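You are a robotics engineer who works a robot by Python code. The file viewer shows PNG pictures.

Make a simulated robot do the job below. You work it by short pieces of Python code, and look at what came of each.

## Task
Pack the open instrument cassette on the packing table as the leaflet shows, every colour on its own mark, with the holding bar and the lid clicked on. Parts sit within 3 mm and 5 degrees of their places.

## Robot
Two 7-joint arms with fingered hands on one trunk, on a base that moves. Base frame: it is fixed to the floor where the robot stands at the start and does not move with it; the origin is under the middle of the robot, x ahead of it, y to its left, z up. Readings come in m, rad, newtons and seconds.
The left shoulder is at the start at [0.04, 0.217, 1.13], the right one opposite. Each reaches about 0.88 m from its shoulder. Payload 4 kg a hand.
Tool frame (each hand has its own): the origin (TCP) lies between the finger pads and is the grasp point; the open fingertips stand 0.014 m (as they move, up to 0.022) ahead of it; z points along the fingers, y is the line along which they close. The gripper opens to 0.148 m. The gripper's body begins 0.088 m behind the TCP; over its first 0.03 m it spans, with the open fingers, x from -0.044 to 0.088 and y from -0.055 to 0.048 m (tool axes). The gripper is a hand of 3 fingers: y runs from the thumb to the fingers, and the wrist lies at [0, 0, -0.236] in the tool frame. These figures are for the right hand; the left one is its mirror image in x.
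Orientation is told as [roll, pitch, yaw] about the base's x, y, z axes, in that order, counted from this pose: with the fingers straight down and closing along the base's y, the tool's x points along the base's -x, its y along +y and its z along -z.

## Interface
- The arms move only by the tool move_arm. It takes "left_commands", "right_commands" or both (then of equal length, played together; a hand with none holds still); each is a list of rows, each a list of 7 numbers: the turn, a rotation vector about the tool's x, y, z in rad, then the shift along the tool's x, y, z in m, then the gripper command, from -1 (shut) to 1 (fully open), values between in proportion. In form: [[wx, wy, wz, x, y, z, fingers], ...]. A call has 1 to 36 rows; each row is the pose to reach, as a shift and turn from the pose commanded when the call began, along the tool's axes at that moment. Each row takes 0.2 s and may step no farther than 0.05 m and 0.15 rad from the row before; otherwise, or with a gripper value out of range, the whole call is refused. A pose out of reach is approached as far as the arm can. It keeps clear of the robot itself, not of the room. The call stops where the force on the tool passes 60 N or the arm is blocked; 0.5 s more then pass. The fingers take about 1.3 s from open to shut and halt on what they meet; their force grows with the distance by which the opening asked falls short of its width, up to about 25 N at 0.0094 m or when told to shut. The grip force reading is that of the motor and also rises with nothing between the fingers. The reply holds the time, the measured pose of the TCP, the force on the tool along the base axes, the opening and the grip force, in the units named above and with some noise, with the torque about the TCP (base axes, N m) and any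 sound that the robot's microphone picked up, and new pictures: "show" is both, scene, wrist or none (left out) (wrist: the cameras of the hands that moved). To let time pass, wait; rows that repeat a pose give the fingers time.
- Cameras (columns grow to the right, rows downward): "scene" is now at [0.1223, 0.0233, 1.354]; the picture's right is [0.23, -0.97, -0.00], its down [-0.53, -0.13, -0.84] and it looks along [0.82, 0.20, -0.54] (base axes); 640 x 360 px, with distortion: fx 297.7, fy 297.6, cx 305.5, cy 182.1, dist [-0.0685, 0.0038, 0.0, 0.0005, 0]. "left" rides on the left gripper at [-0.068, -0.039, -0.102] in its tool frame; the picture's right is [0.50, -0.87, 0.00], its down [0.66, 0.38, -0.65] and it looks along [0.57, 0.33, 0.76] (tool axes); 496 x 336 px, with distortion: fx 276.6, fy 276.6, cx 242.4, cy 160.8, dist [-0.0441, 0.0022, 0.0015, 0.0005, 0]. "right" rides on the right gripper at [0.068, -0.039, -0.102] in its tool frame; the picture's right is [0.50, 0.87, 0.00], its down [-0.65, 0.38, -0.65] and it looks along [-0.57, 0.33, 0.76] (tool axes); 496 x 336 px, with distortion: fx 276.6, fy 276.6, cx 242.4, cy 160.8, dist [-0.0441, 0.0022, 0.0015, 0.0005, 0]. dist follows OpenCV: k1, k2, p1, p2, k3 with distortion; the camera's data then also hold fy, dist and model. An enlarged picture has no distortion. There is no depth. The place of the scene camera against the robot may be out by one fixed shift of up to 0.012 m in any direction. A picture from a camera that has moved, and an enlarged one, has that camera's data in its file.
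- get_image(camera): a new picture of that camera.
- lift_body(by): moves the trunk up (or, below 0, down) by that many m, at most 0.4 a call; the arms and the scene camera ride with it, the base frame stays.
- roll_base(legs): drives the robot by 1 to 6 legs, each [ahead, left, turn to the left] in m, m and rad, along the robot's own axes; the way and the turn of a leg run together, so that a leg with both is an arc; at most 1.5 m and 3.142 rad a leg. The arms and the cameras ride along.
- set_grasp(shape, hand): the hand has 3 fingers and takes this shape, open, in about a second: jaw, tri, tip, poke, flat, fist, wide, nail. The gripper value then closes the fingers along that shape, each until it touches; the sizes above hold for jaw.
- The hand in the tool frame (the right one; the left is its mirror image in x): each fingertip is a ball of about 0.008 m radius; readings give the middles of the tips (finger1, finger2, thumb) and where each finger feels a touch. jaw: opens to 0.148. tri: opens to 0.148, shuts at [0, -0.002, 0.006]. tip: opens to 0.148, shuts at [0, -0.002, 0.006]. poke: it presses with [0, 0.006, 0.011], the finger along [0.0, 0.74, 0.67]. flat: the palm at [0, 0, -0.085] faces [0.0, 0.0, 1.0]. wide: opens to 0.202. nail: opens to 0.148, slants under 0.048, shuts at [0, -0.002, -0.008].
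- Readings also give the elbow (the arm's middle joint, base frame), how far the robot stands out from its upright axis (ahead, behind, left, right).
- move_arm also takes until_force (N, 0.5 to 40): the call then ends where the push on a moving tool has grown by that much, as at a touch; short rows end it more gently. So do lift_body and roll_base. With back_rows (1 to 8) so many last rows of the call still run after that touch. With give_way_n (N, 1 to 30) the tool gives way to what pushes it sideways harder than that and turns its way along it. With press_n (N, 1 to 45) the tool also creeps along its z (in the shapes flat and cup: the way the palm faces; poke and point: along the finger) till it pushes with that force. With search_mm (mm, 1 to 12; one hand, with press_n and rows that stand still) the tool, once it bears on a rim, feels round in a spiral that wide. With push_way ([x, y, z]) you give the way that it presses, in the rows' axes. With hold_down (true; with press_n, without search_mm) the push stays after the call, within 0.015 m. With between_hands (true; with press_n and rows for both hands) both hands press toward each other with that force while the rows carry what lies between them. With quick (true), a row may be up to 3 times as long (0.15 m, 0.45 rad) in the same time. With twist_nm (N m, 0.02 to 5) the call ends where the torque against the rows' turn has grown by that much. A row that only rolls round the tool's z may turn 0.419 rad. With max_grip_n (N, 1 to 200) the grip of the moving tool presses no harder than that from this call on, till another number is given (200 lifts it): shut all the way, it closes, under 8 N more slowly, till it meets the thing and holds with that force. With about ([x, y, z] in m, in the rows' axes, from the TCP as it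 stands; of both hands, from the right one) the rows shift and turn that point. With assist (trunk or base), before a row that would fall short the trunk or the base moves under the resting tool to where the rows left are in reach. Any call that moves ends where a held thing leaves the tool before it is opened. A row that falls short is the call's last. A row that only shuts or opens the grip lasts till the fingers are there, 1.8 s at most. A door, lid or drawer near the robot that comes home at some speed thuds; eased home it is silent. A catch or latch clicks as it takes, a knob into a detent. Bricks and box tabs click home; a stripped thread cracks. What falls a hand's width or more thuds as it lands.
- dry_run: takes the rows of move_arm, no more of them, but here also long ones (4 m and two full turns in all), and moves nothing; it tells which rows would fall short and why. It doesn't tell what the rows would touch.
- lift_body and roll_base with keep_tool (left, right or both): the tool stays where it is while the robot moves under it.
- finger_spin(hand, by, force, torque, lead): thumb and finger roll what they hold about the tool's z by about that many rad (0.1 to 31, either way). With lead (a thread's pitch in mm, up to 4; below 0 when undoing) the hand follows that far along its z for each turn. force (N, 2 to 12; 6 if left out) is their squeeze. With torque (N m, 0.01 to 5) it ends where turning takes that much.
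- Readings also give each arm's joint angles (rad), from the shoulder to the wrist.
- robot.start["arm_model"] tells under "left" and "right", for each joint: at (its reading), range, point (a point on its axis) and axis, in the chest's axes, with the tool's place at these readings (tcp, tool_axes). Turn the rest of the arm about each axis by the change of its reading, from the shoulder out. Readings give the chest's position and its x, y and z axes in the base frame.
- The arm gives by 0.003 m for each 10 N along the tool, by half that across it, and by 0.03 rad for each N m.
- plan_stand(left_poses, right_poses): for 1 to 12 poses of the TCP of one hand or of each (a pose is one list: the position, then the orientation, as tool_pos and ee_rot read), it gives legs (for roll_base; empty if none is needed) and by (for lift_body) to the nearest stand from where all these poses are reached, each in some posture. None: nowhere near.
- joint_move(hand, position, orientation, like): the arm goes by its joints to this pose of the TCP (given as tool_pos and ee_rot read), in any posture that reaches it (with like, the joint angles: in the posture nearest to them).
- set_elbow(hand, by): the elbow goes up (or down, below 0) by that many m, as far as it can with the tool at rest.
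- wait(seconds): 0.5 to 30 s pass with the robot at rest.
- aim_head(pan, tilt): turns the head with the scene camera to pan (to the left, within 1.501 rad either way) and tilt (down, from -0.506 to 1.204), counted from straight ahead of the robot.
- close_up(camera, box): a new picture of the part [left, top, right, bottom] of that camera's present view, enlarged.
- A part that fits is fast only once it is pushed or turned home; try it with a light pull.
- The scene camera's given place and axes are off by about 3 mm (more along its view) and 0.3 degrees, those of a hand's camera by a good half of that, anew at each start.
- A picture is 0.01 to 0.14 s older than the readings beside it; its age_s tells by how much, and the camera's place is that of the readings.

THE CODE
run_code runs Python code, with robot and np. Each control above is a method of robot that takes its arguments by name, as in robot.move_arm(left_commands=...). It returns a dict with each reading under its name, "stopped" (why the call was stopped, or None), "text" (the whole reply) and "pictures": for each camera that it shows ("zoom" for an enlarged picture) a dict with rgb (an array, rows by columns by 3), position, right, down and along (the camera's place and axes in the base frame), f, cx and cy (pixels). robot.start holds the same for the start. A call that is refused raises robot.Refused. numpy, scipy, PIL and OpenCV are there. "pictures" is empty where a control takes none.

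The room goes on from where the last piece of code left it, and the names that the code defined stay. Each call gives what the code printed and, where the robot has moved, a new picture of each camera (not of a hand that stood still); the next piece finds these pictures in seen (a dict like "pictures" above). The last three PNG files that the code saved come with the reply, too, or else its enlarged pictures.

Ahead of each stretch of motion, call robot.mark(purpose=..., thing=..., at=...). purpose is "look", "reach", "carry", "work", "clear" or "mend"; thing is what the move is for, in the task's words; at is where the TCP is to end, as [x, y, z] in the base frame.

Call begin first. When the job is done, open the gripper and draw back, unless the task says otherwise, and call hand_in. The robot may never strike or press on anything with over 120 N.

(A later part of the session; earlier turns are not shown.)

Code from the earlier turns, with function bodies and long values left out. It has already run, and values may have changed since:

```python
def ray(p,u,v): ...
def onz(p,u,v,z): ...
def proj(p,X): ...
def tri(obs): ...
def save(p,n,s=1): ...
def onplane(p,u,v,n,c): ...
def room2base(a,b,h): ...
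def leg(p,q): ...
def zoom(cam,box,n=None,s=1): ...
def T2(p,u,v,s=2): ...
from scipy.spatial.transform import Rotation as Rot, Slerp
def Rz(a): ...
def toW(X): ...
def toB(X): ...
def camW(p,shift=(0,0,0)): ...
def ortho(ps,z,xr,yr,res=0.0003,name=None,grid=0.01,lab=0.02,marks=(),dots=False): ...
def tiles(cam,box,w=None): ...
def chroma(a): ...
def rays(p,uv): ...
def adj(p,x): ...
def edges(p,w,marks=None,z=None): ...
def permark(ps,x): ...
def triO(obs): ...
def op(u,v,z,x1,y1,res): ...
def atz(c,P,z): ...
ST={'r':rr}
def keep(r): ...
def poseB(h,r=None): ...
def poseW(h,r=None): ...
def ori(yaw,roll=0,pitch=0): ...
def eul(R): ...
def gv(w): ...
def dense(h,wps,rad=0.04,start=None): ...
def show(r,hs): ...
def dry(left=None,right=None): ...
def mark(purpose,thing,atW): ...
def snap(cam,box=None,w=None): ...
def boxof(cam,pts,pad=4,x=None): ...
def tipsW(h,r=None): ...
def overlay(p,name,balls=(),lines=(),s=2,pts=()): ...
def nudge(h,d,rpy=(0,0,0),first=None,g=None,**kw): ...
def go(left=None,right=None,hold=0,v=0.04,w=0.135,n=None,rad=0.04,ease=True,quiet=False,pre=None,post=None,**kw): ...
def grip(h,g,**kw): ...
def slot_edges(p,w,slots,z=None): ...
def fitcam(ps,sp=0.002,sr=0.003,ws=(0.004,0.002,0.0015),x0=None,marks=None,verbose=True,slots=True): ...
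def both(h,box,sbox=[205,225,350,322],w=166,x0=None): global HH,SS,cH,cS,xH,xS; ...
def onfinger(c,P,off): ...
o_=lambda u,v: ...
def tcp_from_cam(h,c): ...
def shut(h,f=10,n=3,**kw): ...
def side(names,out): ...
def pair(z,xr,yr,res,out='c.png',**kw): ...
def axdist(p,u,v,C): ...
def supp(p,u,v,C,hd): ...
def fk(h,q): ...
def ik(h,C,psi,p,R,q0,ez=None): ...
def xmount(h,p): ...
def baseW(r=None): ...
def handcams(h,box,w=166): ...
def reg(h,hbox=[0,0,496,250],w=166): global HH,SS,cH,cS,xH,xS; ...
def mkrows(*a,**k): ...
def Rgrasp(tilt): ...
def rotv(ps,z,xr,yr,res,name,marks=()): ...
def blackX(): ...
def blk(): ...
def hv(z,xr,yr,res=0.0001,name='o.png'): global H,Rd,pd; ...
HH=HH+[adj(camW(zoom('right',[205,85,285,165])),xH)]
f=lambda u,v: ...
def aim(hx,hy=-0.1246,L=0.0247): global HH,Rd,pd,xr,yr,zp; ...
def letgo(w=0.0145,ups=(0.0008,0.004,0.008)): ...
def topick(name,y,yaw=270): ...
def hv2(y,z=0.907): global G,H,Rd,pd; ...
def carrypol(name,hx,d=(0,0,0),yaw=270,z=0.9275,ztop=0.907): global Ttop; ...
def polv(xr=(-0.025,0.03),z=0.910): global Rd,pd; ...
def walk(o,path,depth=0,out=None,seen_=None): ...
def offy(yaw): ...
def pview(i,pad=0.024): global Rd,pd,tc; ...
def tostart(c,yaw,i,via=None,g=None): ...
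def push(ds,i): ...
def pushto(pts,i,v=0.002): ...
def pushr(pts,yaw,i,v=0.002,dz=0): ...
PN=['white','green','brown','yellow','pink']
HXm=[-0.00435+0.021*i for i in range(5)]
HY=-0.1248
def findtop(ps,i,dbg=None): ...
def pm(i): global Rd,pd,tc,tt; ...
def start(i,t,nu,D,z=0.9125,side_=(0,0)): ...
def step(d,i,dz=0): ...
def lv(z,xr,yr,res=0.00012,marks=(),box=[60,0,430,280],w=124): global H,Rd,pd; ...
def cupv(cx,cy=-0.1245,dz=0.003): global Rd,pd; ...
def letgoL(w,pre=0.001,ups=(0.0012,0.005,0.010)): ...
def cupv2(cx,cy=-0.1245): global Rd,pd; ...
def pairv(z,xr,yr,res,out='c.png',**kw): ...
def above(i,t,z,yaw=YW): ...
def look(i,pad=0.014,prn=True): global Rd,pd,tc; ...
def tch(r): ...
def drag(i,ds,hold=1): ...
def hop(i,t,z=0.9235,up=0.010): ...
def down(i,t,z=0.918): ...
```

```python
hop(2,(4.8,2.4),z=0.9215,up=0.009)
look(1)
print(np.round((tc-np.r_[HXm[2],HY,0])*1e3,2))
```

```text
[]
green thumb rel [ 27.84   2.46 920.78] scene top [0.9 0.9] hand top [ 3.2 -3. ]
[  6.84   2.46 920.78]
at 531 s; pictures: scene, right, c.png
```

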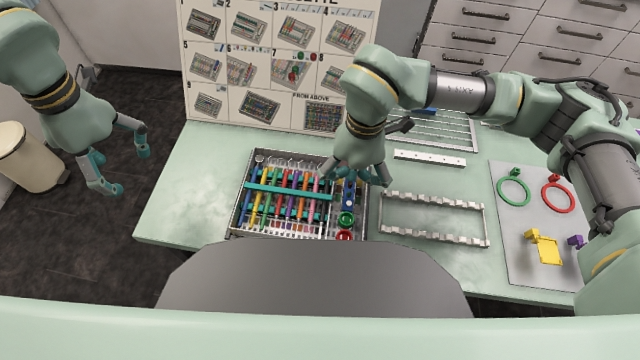

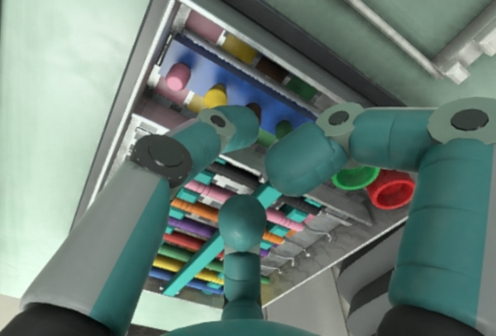

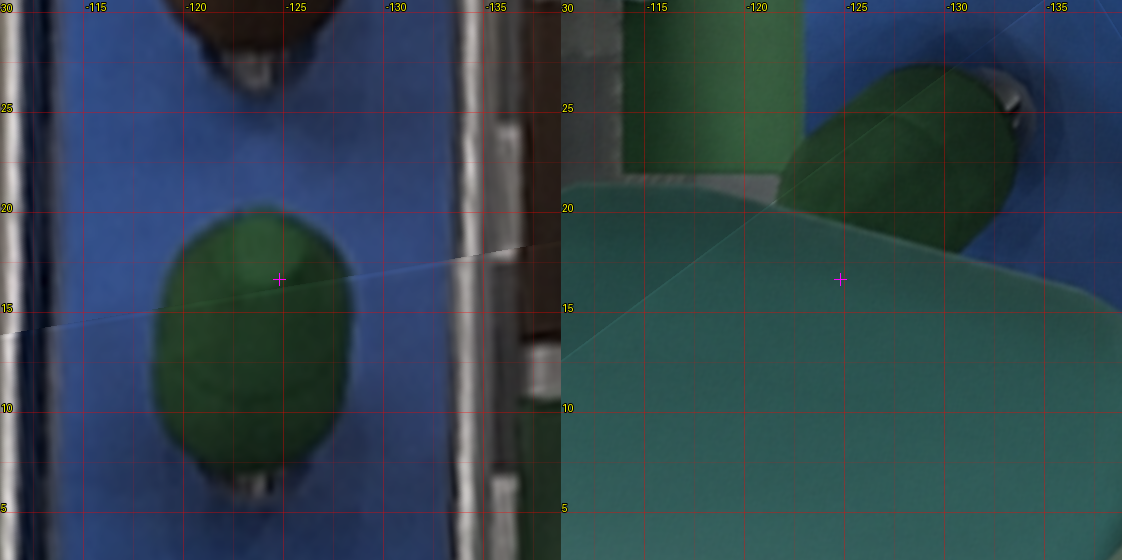

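```python
down(2,(4.8,2.4),z=0.9165)
```

```text
['right_touch: [-, -, [0.0013, 0.0021, 0.0152]]']
[0.0001, 0.0011, 0.0054]
brown thumb rel [  4.28   1.8  917.33] scene top [1.8 0.3] hand top [ 3.2 -2.9]
at 532 s; pictures: scene, right, c.png
```

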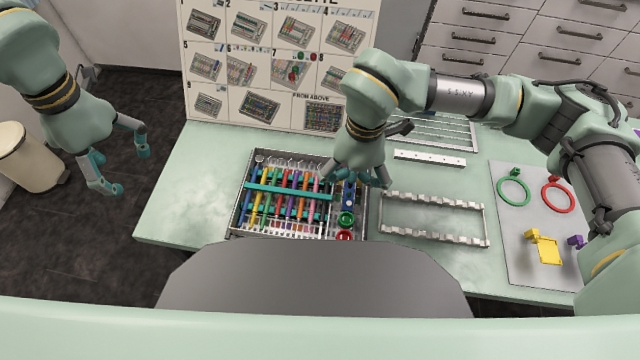

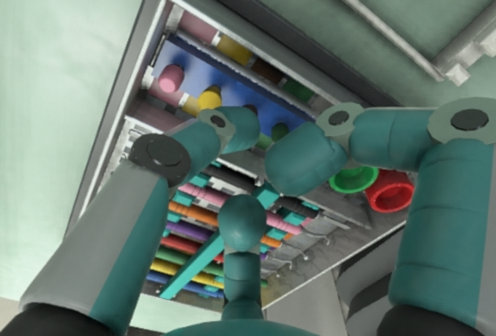

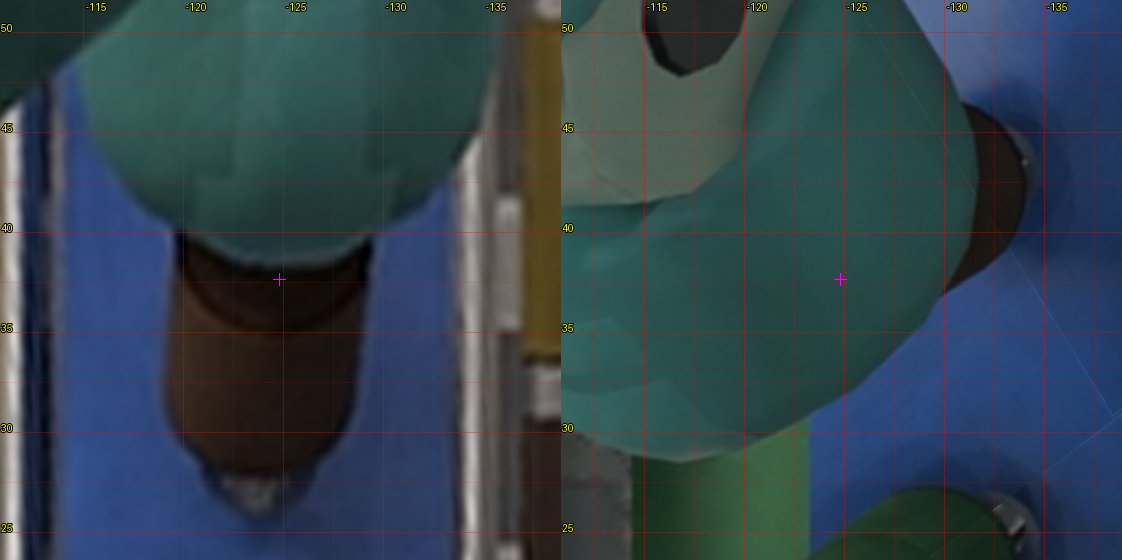

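```python
drag(2,[(-2.8,0.8)])
```

```text
['right_touch: [-, -, [0.0038, 0.0015, 0.0153]]']
[-0.0004, -0.0001, 0.0053]
brown thumb rel [  1.26   2.22 918.01] scene top [-0.8  0.7] hand top [ 1.7 -2.9]
at 534 s; pictures: scene, c.png
```

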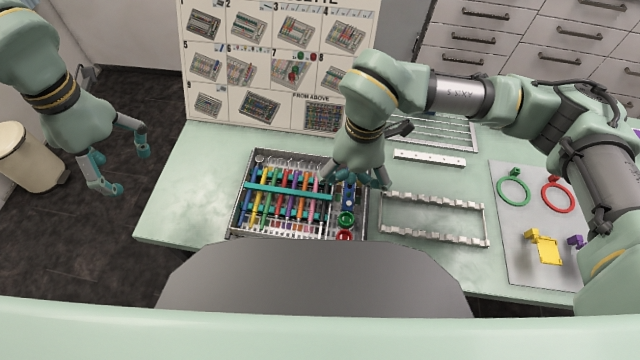

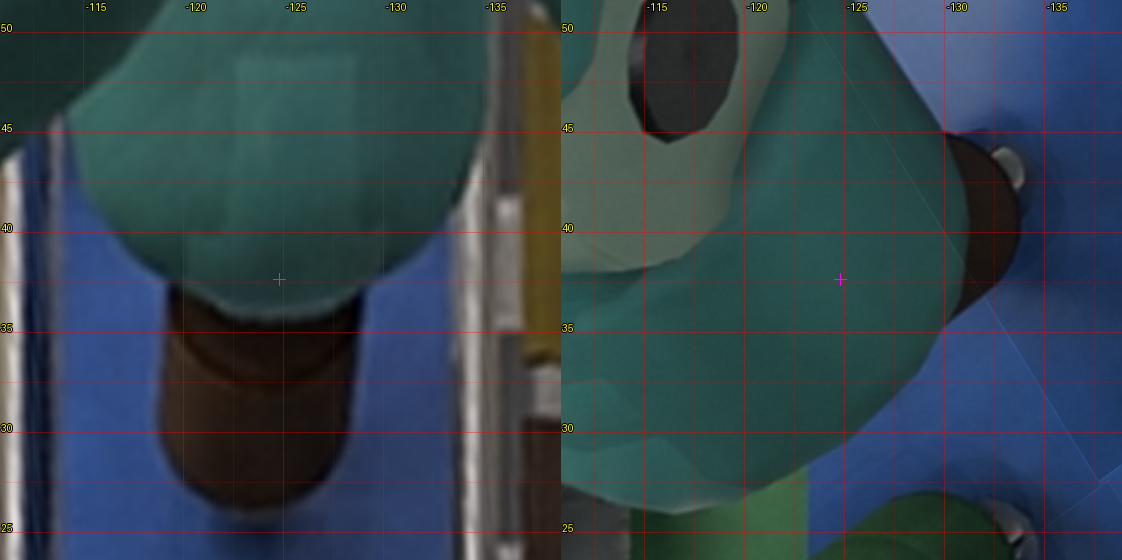

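```python
def hop(i,t,z=0.9215,up=0.008,ft=(0,0)):
    p0,R0=poseW('right')
    d=np.r_[np.array([HXm[i],HY])+np.array(t)*1e-3,z]-tc;f=np.array(ft)*1e-3
    mark('mend',PN[i]+' polisher',p0+d)
    wp=[(p0+np.r_[f,0.0005],R0,None),(p0+np.r_[f,up],R0,None),(p0+np.r_[d[:2],up],R0,None),(p0+d,R0,None)]
    r=go(right=wp,v=0.005,rad=0.003,hold=1,quiet=True);tch(r)
hop(3,(5.0,1.7),ft=(-0.4,0.3))
look(2)
print(np.round((tc-np.r_[HXm[3],HY,0])*1e3,2))
```

```text
[]
brown thumb rel [ 25.66   1.65 919.79] scene top [2.5 0.6] hand top [2.4 0.9]
[  4.66   1.65 919.79]
at 536 s; pictures: scene, right, c.png
```

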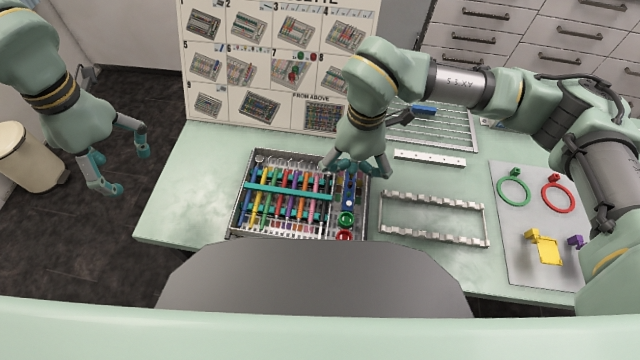

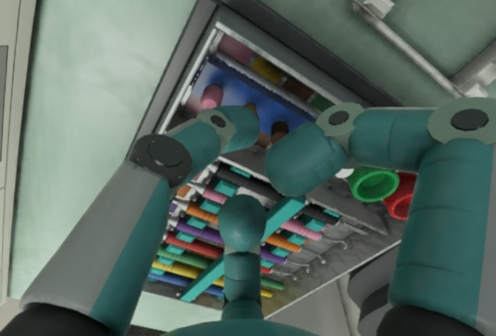

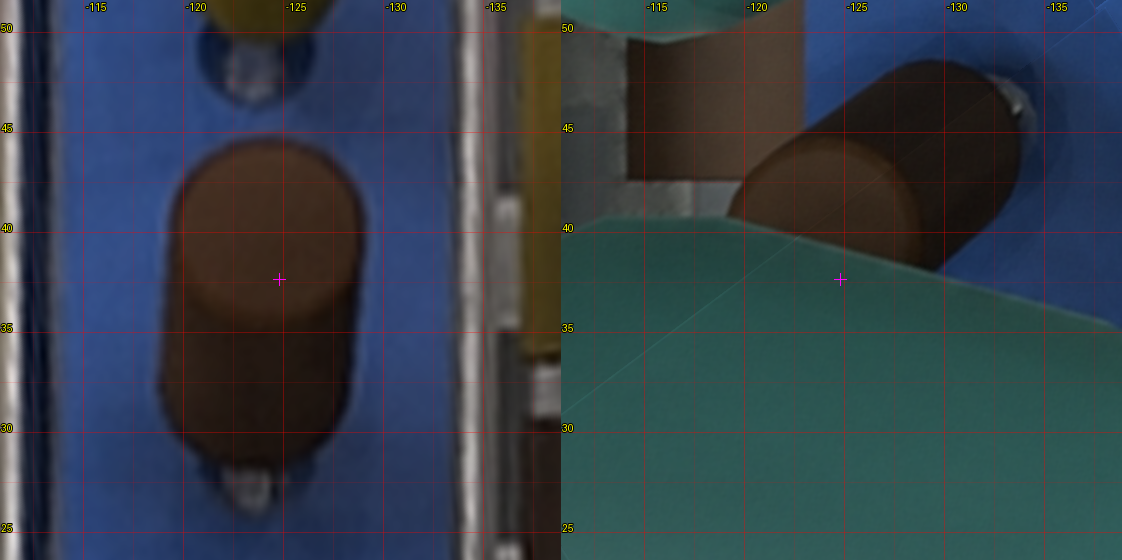

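```python
down(3,(6.2,1.6),z=0.9163)
```

```text
['right_touch: [-, -, [-0.0002, 0.0017, 0.0149]]']
[0.0001, 0.0005, 0.0057]
yellow thumb rel [  5.81   1.65 917.34] scene top [0.7 0.2] hand top [0.3 0.5]
at 537 s; pictures: scene, c.png
```

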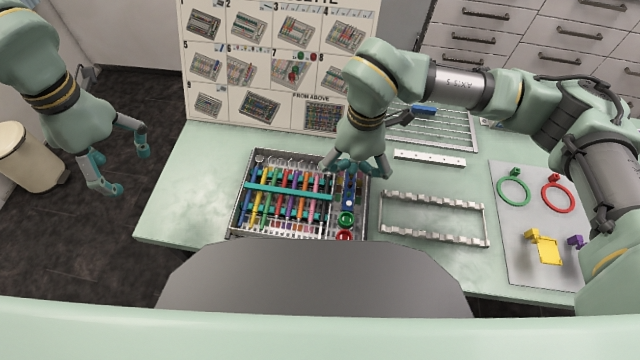

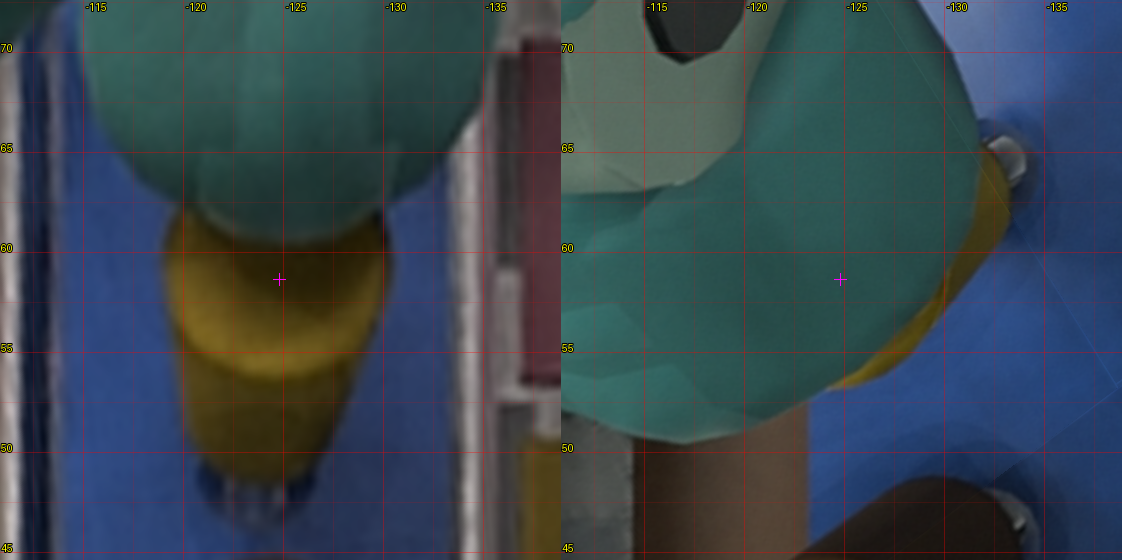

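```python
drag(3,[(-2.4,0.9)])
```

```text
['right_touch: [-, -, [0.0049, 0.0013, 0.0149]]']
[0.0001, 0.0005, 0.0057]
yellow thumb rel [  5.35   2.7  917.42] scene top [0.5 1.2] hand top [0.2 1.2]
at 538 s; pictures: scene, c.png
```

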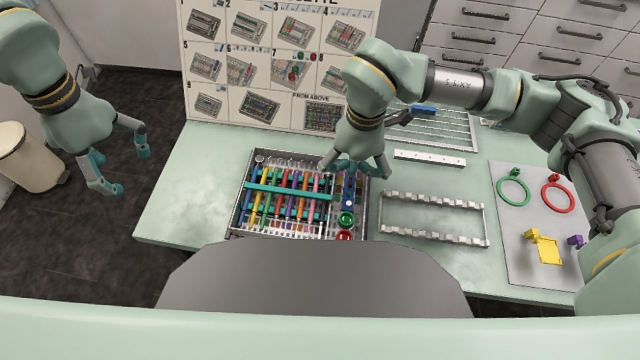

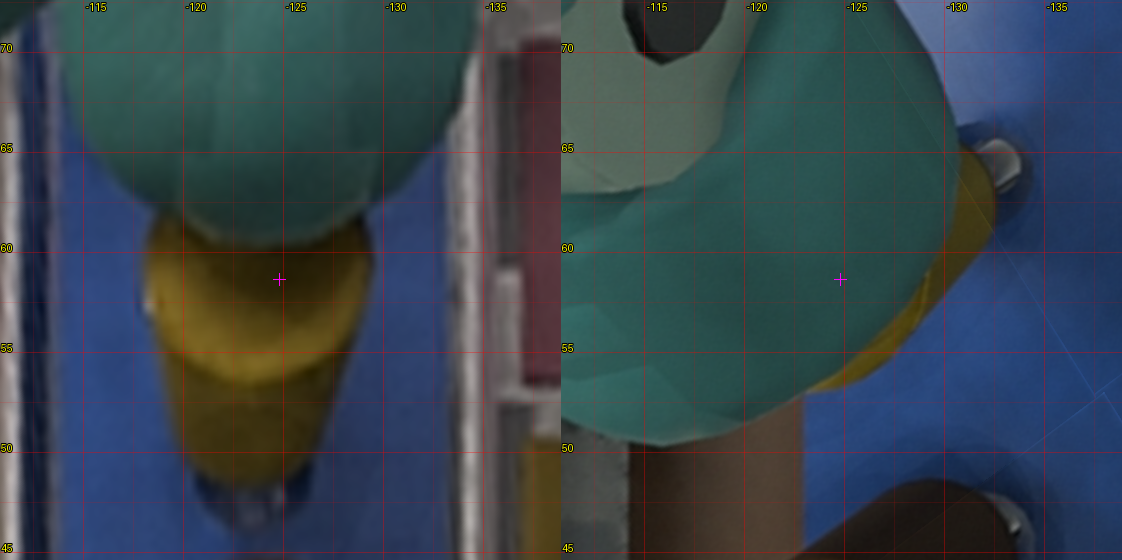

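```python
drag(3,[(-1.9,0)])
```

```text
['right_touch: [-, -, [0.0045, 0.0015, 0.0147]]']
[0.0004, -0.0002, 0.0064]
yellow thumb rel [  2.14   3.99 917.89] scene top [-0.7  1.3] hand top [ 3.2 -1.9]
at 539 s; pictures: scene, c.png
```

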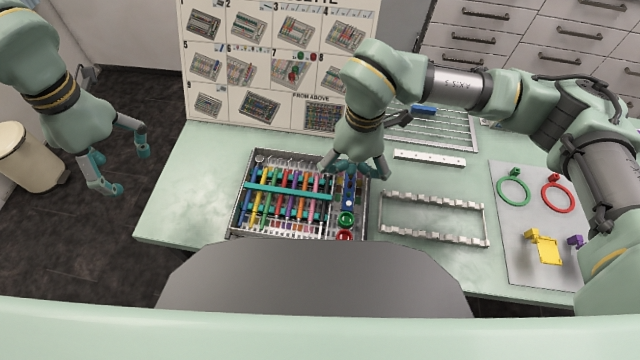

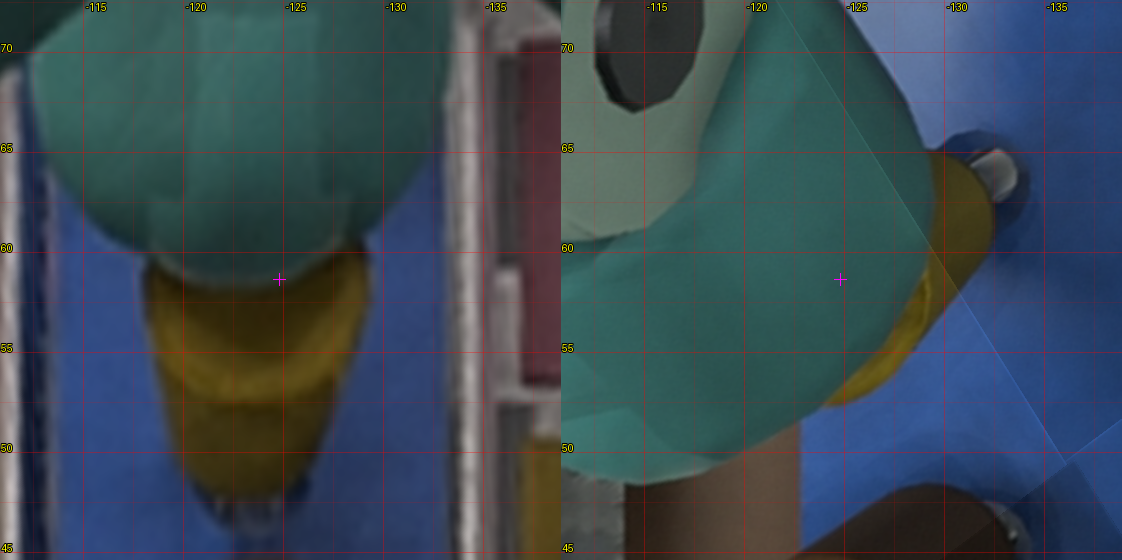

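```python
drag(3,[(-1.2,-0.3,-0.3)])
```

```text
['right_touch: [-, -, [0.0015, 0.0015, 0.0147]]']
[0.0004, -0.0002, 0.0064]
yellow thumb rel [  1.86   3.37 917.75] scene top [-1.   0.7] hand top [ 2.7 -2.2]
at 540 s; pictures: scene, c.png
```

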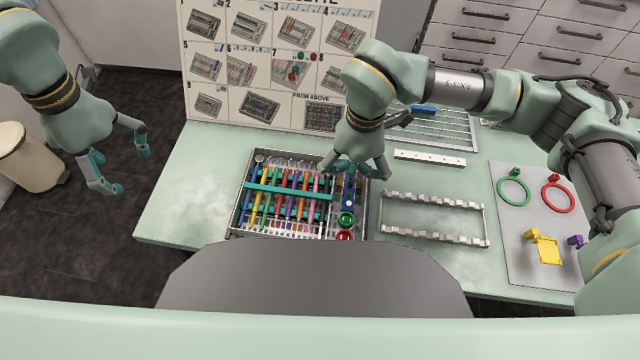

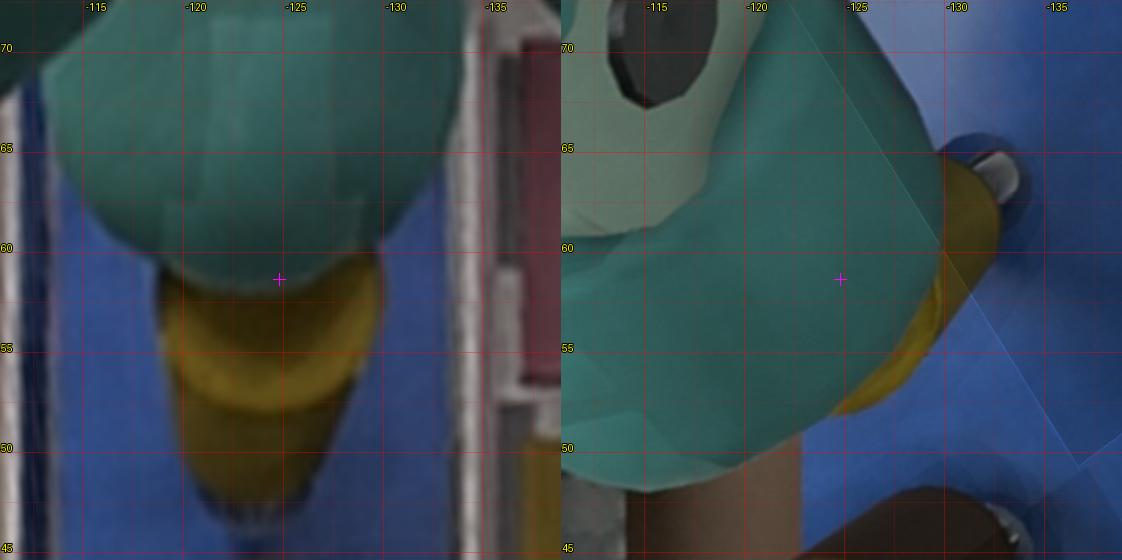

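```python
drag(3,[(-0.7,0.3)])
```

```text
['right_touch: [-, -, [0.0013, 0.0022, 0.0152]]']
[0.0004, -0.0002, 0.0064]
yellow thumb rel [  0.58   3.39 917.62] scene top [-2.6  0.6] hand top [ 2.  -2.2]
at 541 s; pictures: scene, c.png
```

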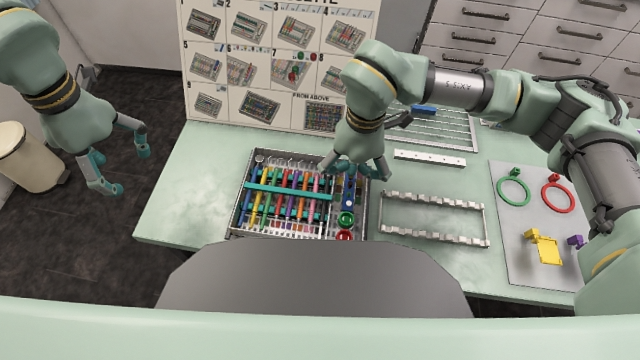

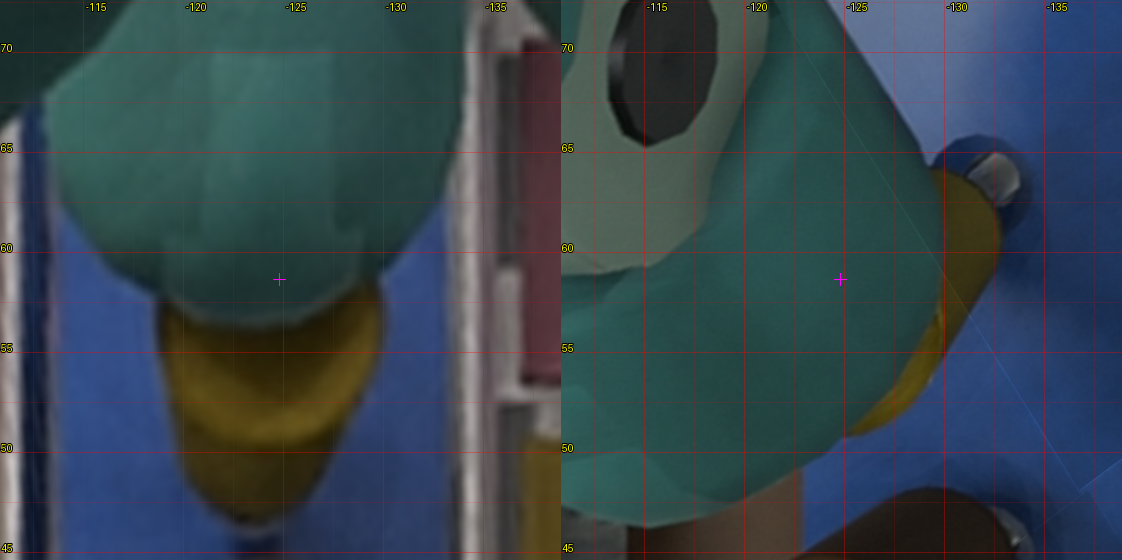

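```python
def wd(i,d,hold=1,lk=True):
    p0,R0=poseW('right');L=0.245
    w=np.array([d[1],-d[0],0])*1e-3/L;Q=Rot.from_rotvec(w).as_matrix();wr=p0+R0@[0,0,-0.236]
    q0=np.array(ST['r']['right_joint angles'])
    r=go(right=[(wr+Q@(p0-wr),Q@R0,None)],v=0.002,hold=hold,quiet=True);tch(r);print(r['right_fingertips'][2],np.round(np.array(r['right_joint angles'])-q0,3))
    if lk: look(i)
wd(3,(3.3,0.3))
```

```text
['right_touch: [-, -, [0.0027, 0.0016, 0.0155]]']
[0.0002, 0.0007, 0.006] [ 0.002 -0.002 -0.001 -0.004 -0.007 -0.003  0.002]
yellow thumb rel [  2.94   3.81 917.39] scene top [-0.6  0.7] hand top [ 3.2 -1.9]
at 543 s; pictures: scene, c.png
```

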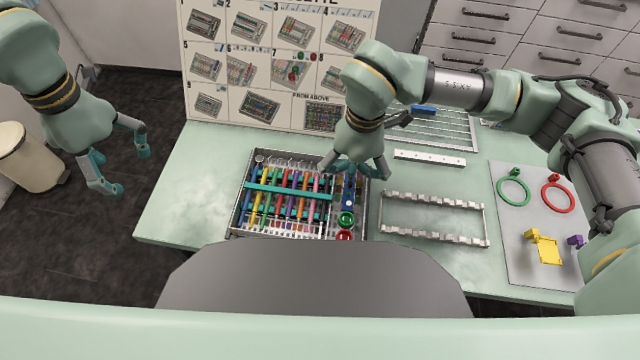

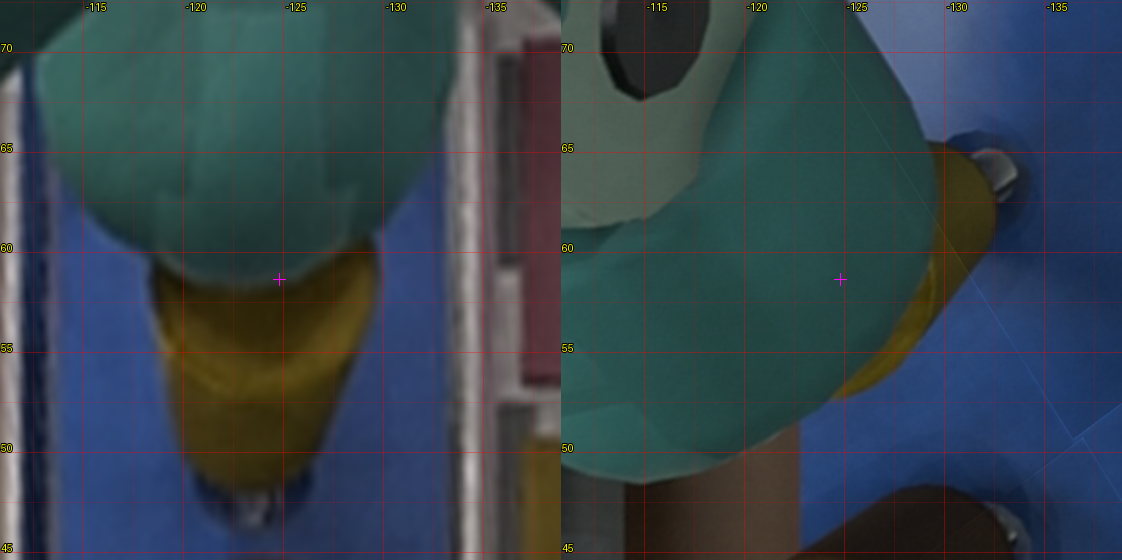

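```python
wd(3,(1.5,0.3))
```

```text
['right_touch: [-, -, [0.001, 0.0011, 0.015]]']
[0.0003, -0.0008, 0.0063] [ 0.001  0.002 -0.004  0.005 -0.007 -0.002  0.003]
yellow thumb rel [  4.38   3.47 917.44] scene top [-3.2  0.1] hand top [2.4 0.5]
at 544 s; pictures: scene, c.png
```

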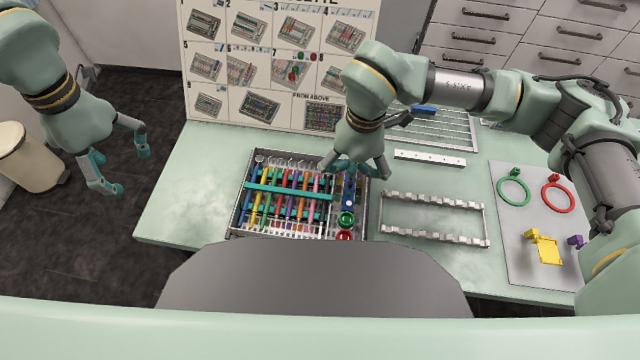

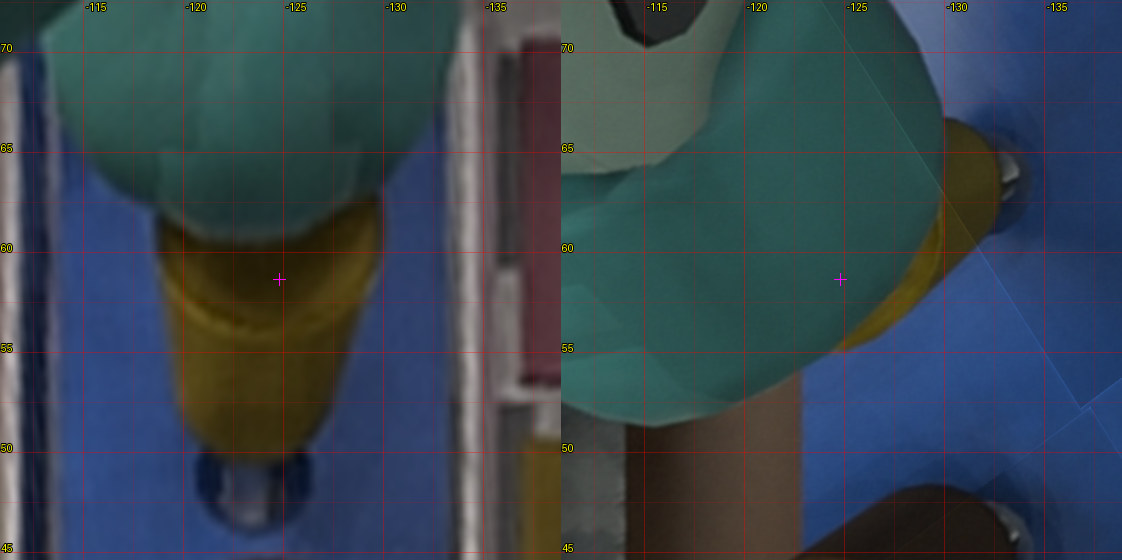

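```python
drag(3,[(-4.6,0.0)])
```

```text
['right_touch: [-, -, [0.0043, 0.0005, 0.0158]]']
[0.0003, -0.0008, 0.0063]
yellow thumb rel [  0.73   3.8  917.79] scene top [-1.1  0.8] hand top [ 2.5 -2. ]
at 545 s; pictures: scene, right, c.png
```

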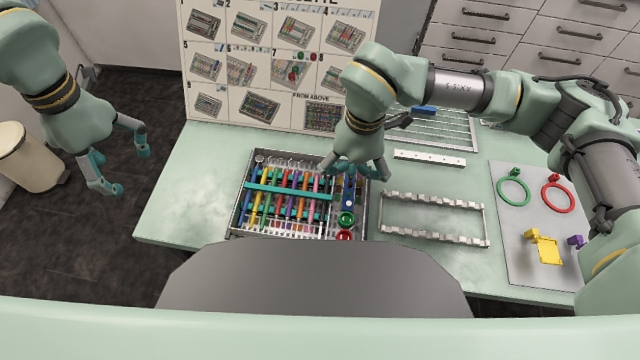

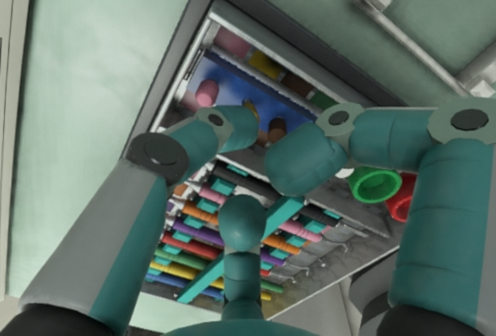

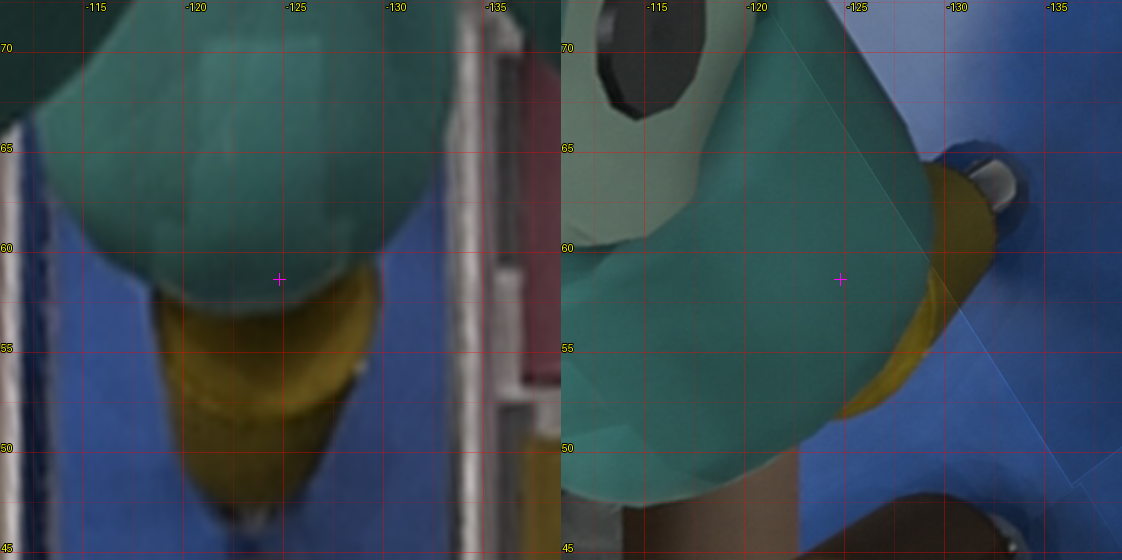

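```python
def hop(i,t,z=0.9215,up=0.010):
    p0,R0=poseW('right')
    d=np.r_[np.array([HXm[i],HY])+np.array(t)*1e-3,z]-tc
    mark('mend',PN[i]+' polisher',p0+d)
    wp=[(p0+[0,0,up],R0,None),(p0+np.r_[d[:2],up],R0,None),(p0+d,R0,None)]
    r=go(right=wp,v=0.012,rad=0.002,hold=1,quiet=True);tch(r)
hop(4,(4.5,3.8))
look(3)
print(np.round((tc-np.r_[HXm[4],HY,0])*1e3,2))
```

```text
[]
yellow thumb rel [ 24.2    2.57 919.37] scene top [-0.1  0.5] hand top [-0.4  0.6]
[  3.2    2.57 919.37]
at 547 s; pictures: scene, right, c.png
```

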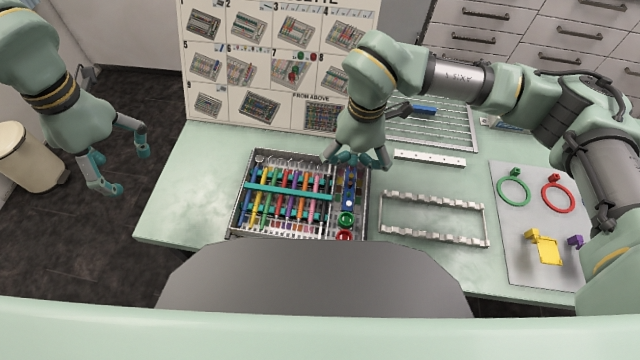

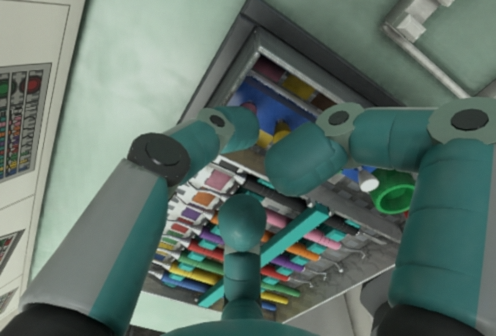

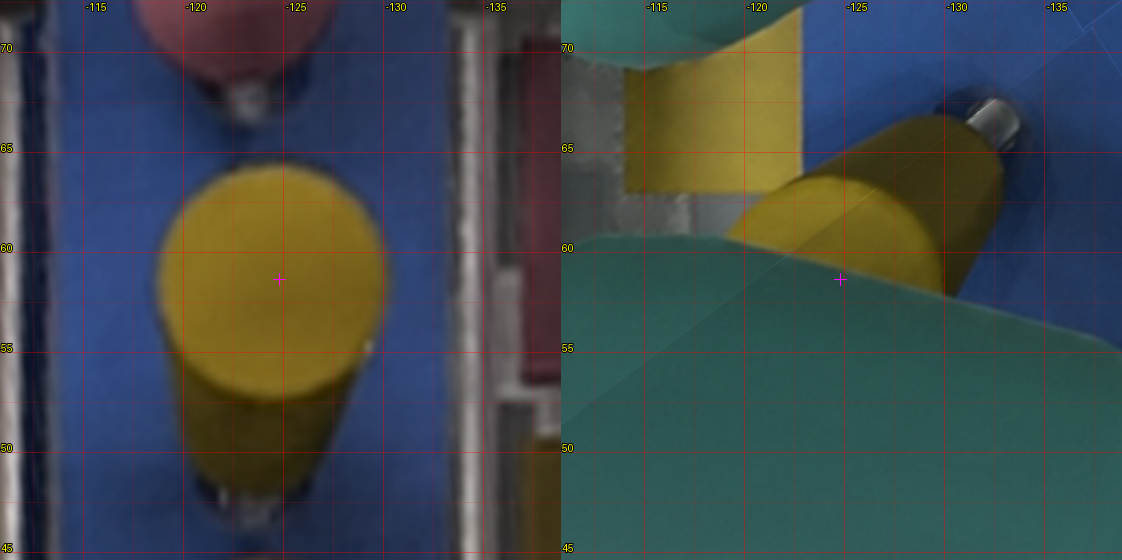

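```python
down(4,(4.4,3.8),z=0.9160)
```

```text
['right_touch: [-, -, [0.0025, 0.0025, 0.0145]]']
[-0.0001, -0.0004, 0.0061]
pink thumb rel [  5.66   5.12 917.28] scene top [1.5 2.5] hand top [ 1.  -1.4]
at 548 s; pictures: scene, right, c.png
```

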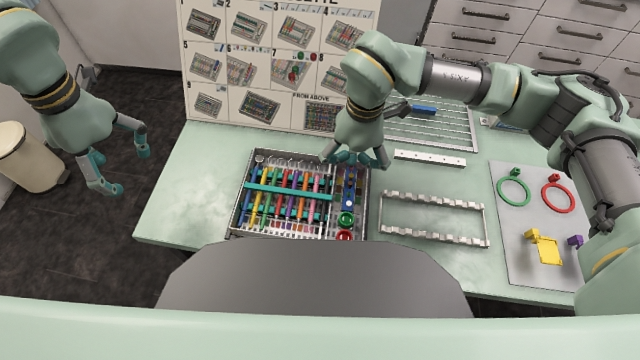

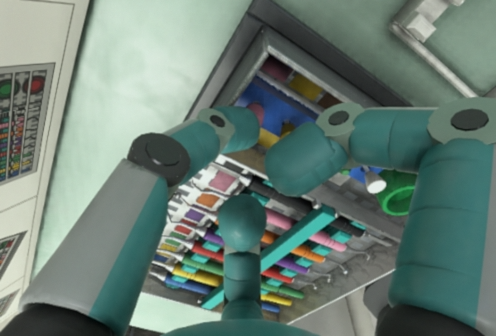

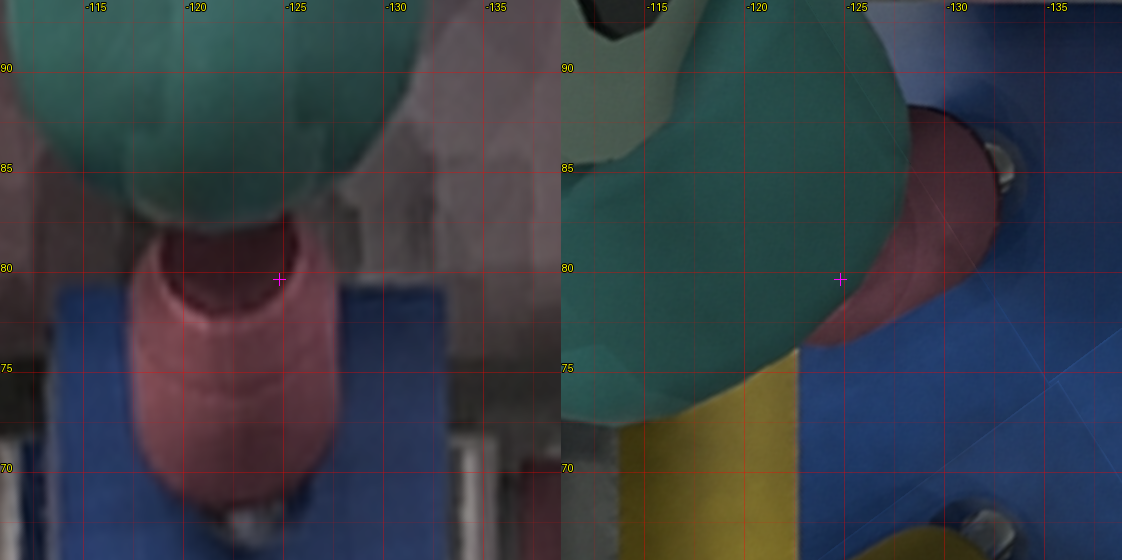

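```python
drag(4,[(-3.7,-3.8)])
```

```text
['right_touch: [-, -, [-0.0005, 0.001, 0.0154]]']
[-0.0001, -0.0004, 0.0061]
pink thumb rel [  2.89   1.69 917.81] scene top [-0.5 -0.7] hand top [-1.1 -3.2]
at 550 s; pictures: scene, right, c.png
```

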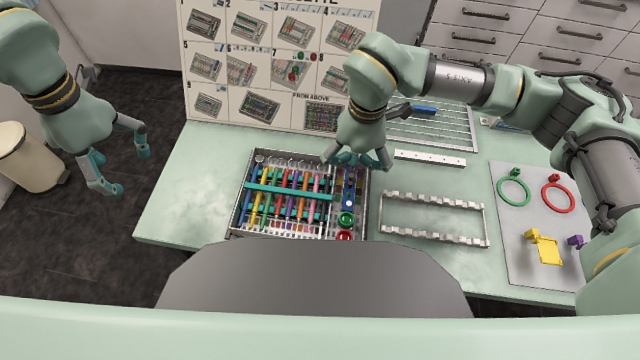

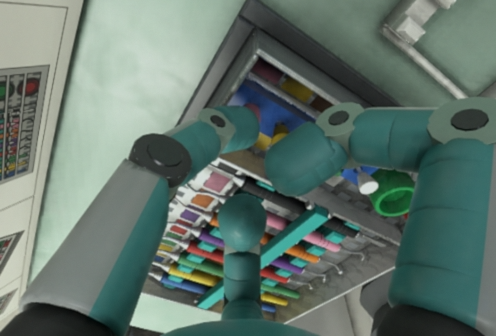

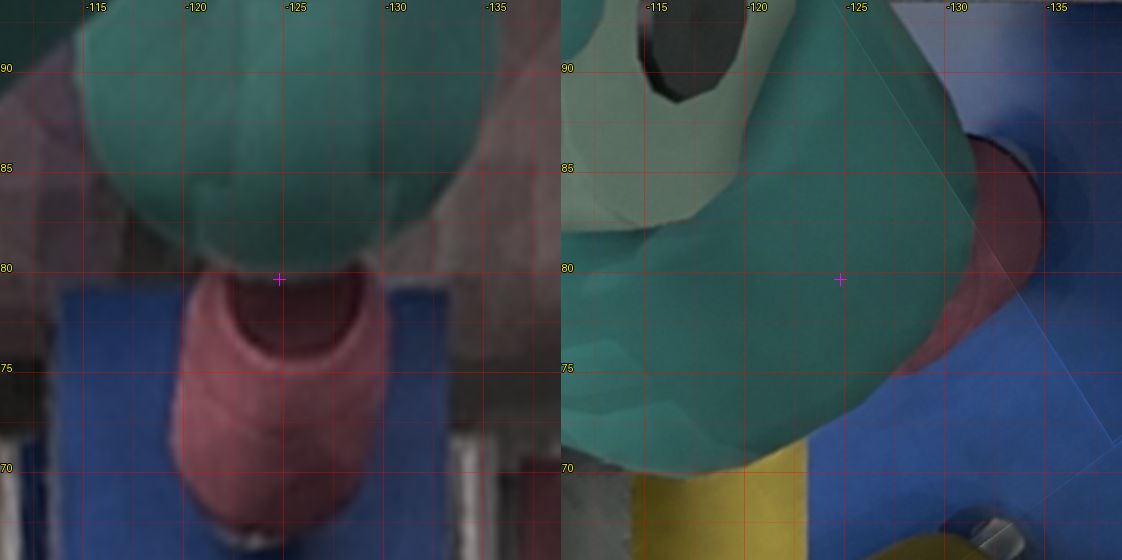

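```python
drag(4,[(-1.1,-0.6)])
```

```text
['right_touch: [-, -, [-0.0012, 0.0004, 0.0144]]']
[0.0003, 0.0006, 0.0048]
pink thumb rel [  0.87   1.23 917.14] scene top [-1.7 -0.8] hand top [-1.8 -3.2]
at 551 s; pictures: scene, c.png
```

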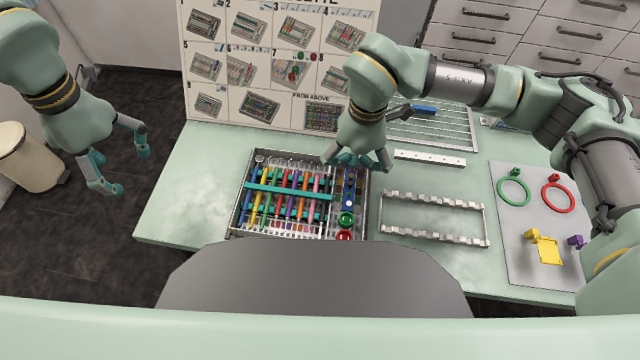

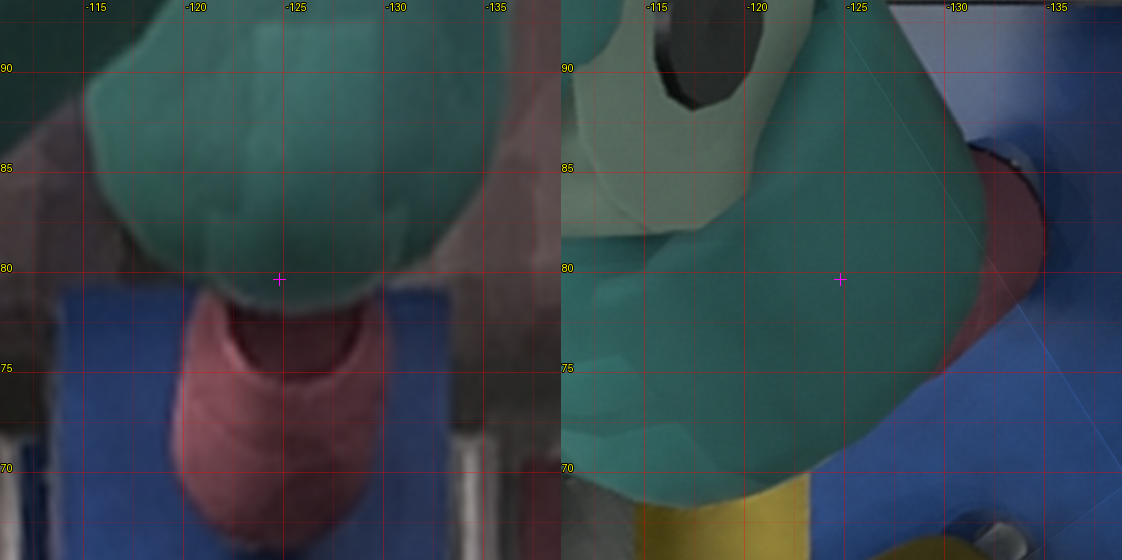

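```python
hop(2,(5.3,2.7))
look(4)
print(np.round((tc-np.r_[HXm[2],HY,0])*1e3,2),[ (PN[i],findtop(HH,i)) for i in (3,4)])
```

```text
[]
pink thumb rel [-35.73   2.51 921.08] scene top [-2.8  0.5] hand top [-1.6 -0.5]
[  6.27   2.51 921.08] [('yellow', (array([-0.2,  0.5]), 42.73)), ('pink', (array([-1.6, -0.5]), 39.11))]
at 553 s; pictures: scene, right, c.png
```

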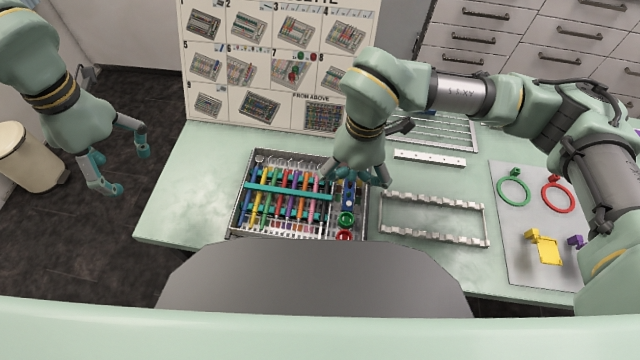

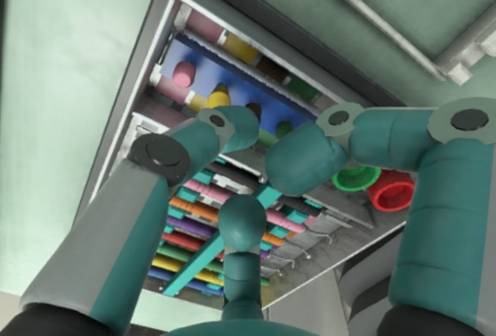

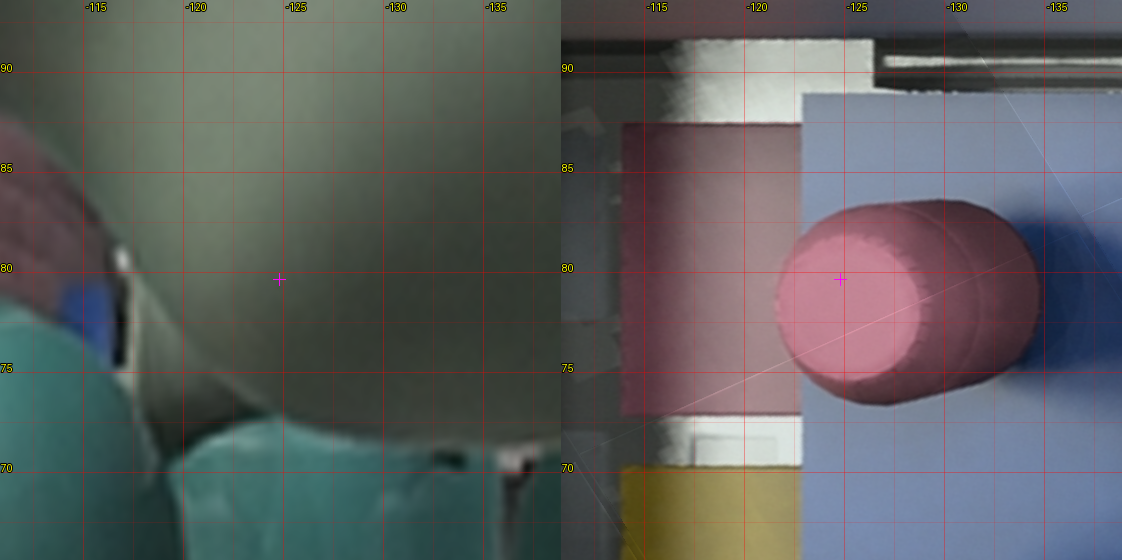

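```python
down(2,(5.2,2.6),z=0.9160)
```

```text
['right_touch: [-, -, [-0.0005, 0.0014, 0.0149]]']
[-0.001, 0.0006, 0.0058]
brown thumb rel [  3.81   1.9  917.28] scene top [1.9 0.4] hand top [ 3.2 -3.1]
at 554 s; pictures: scene, right, c.png
```

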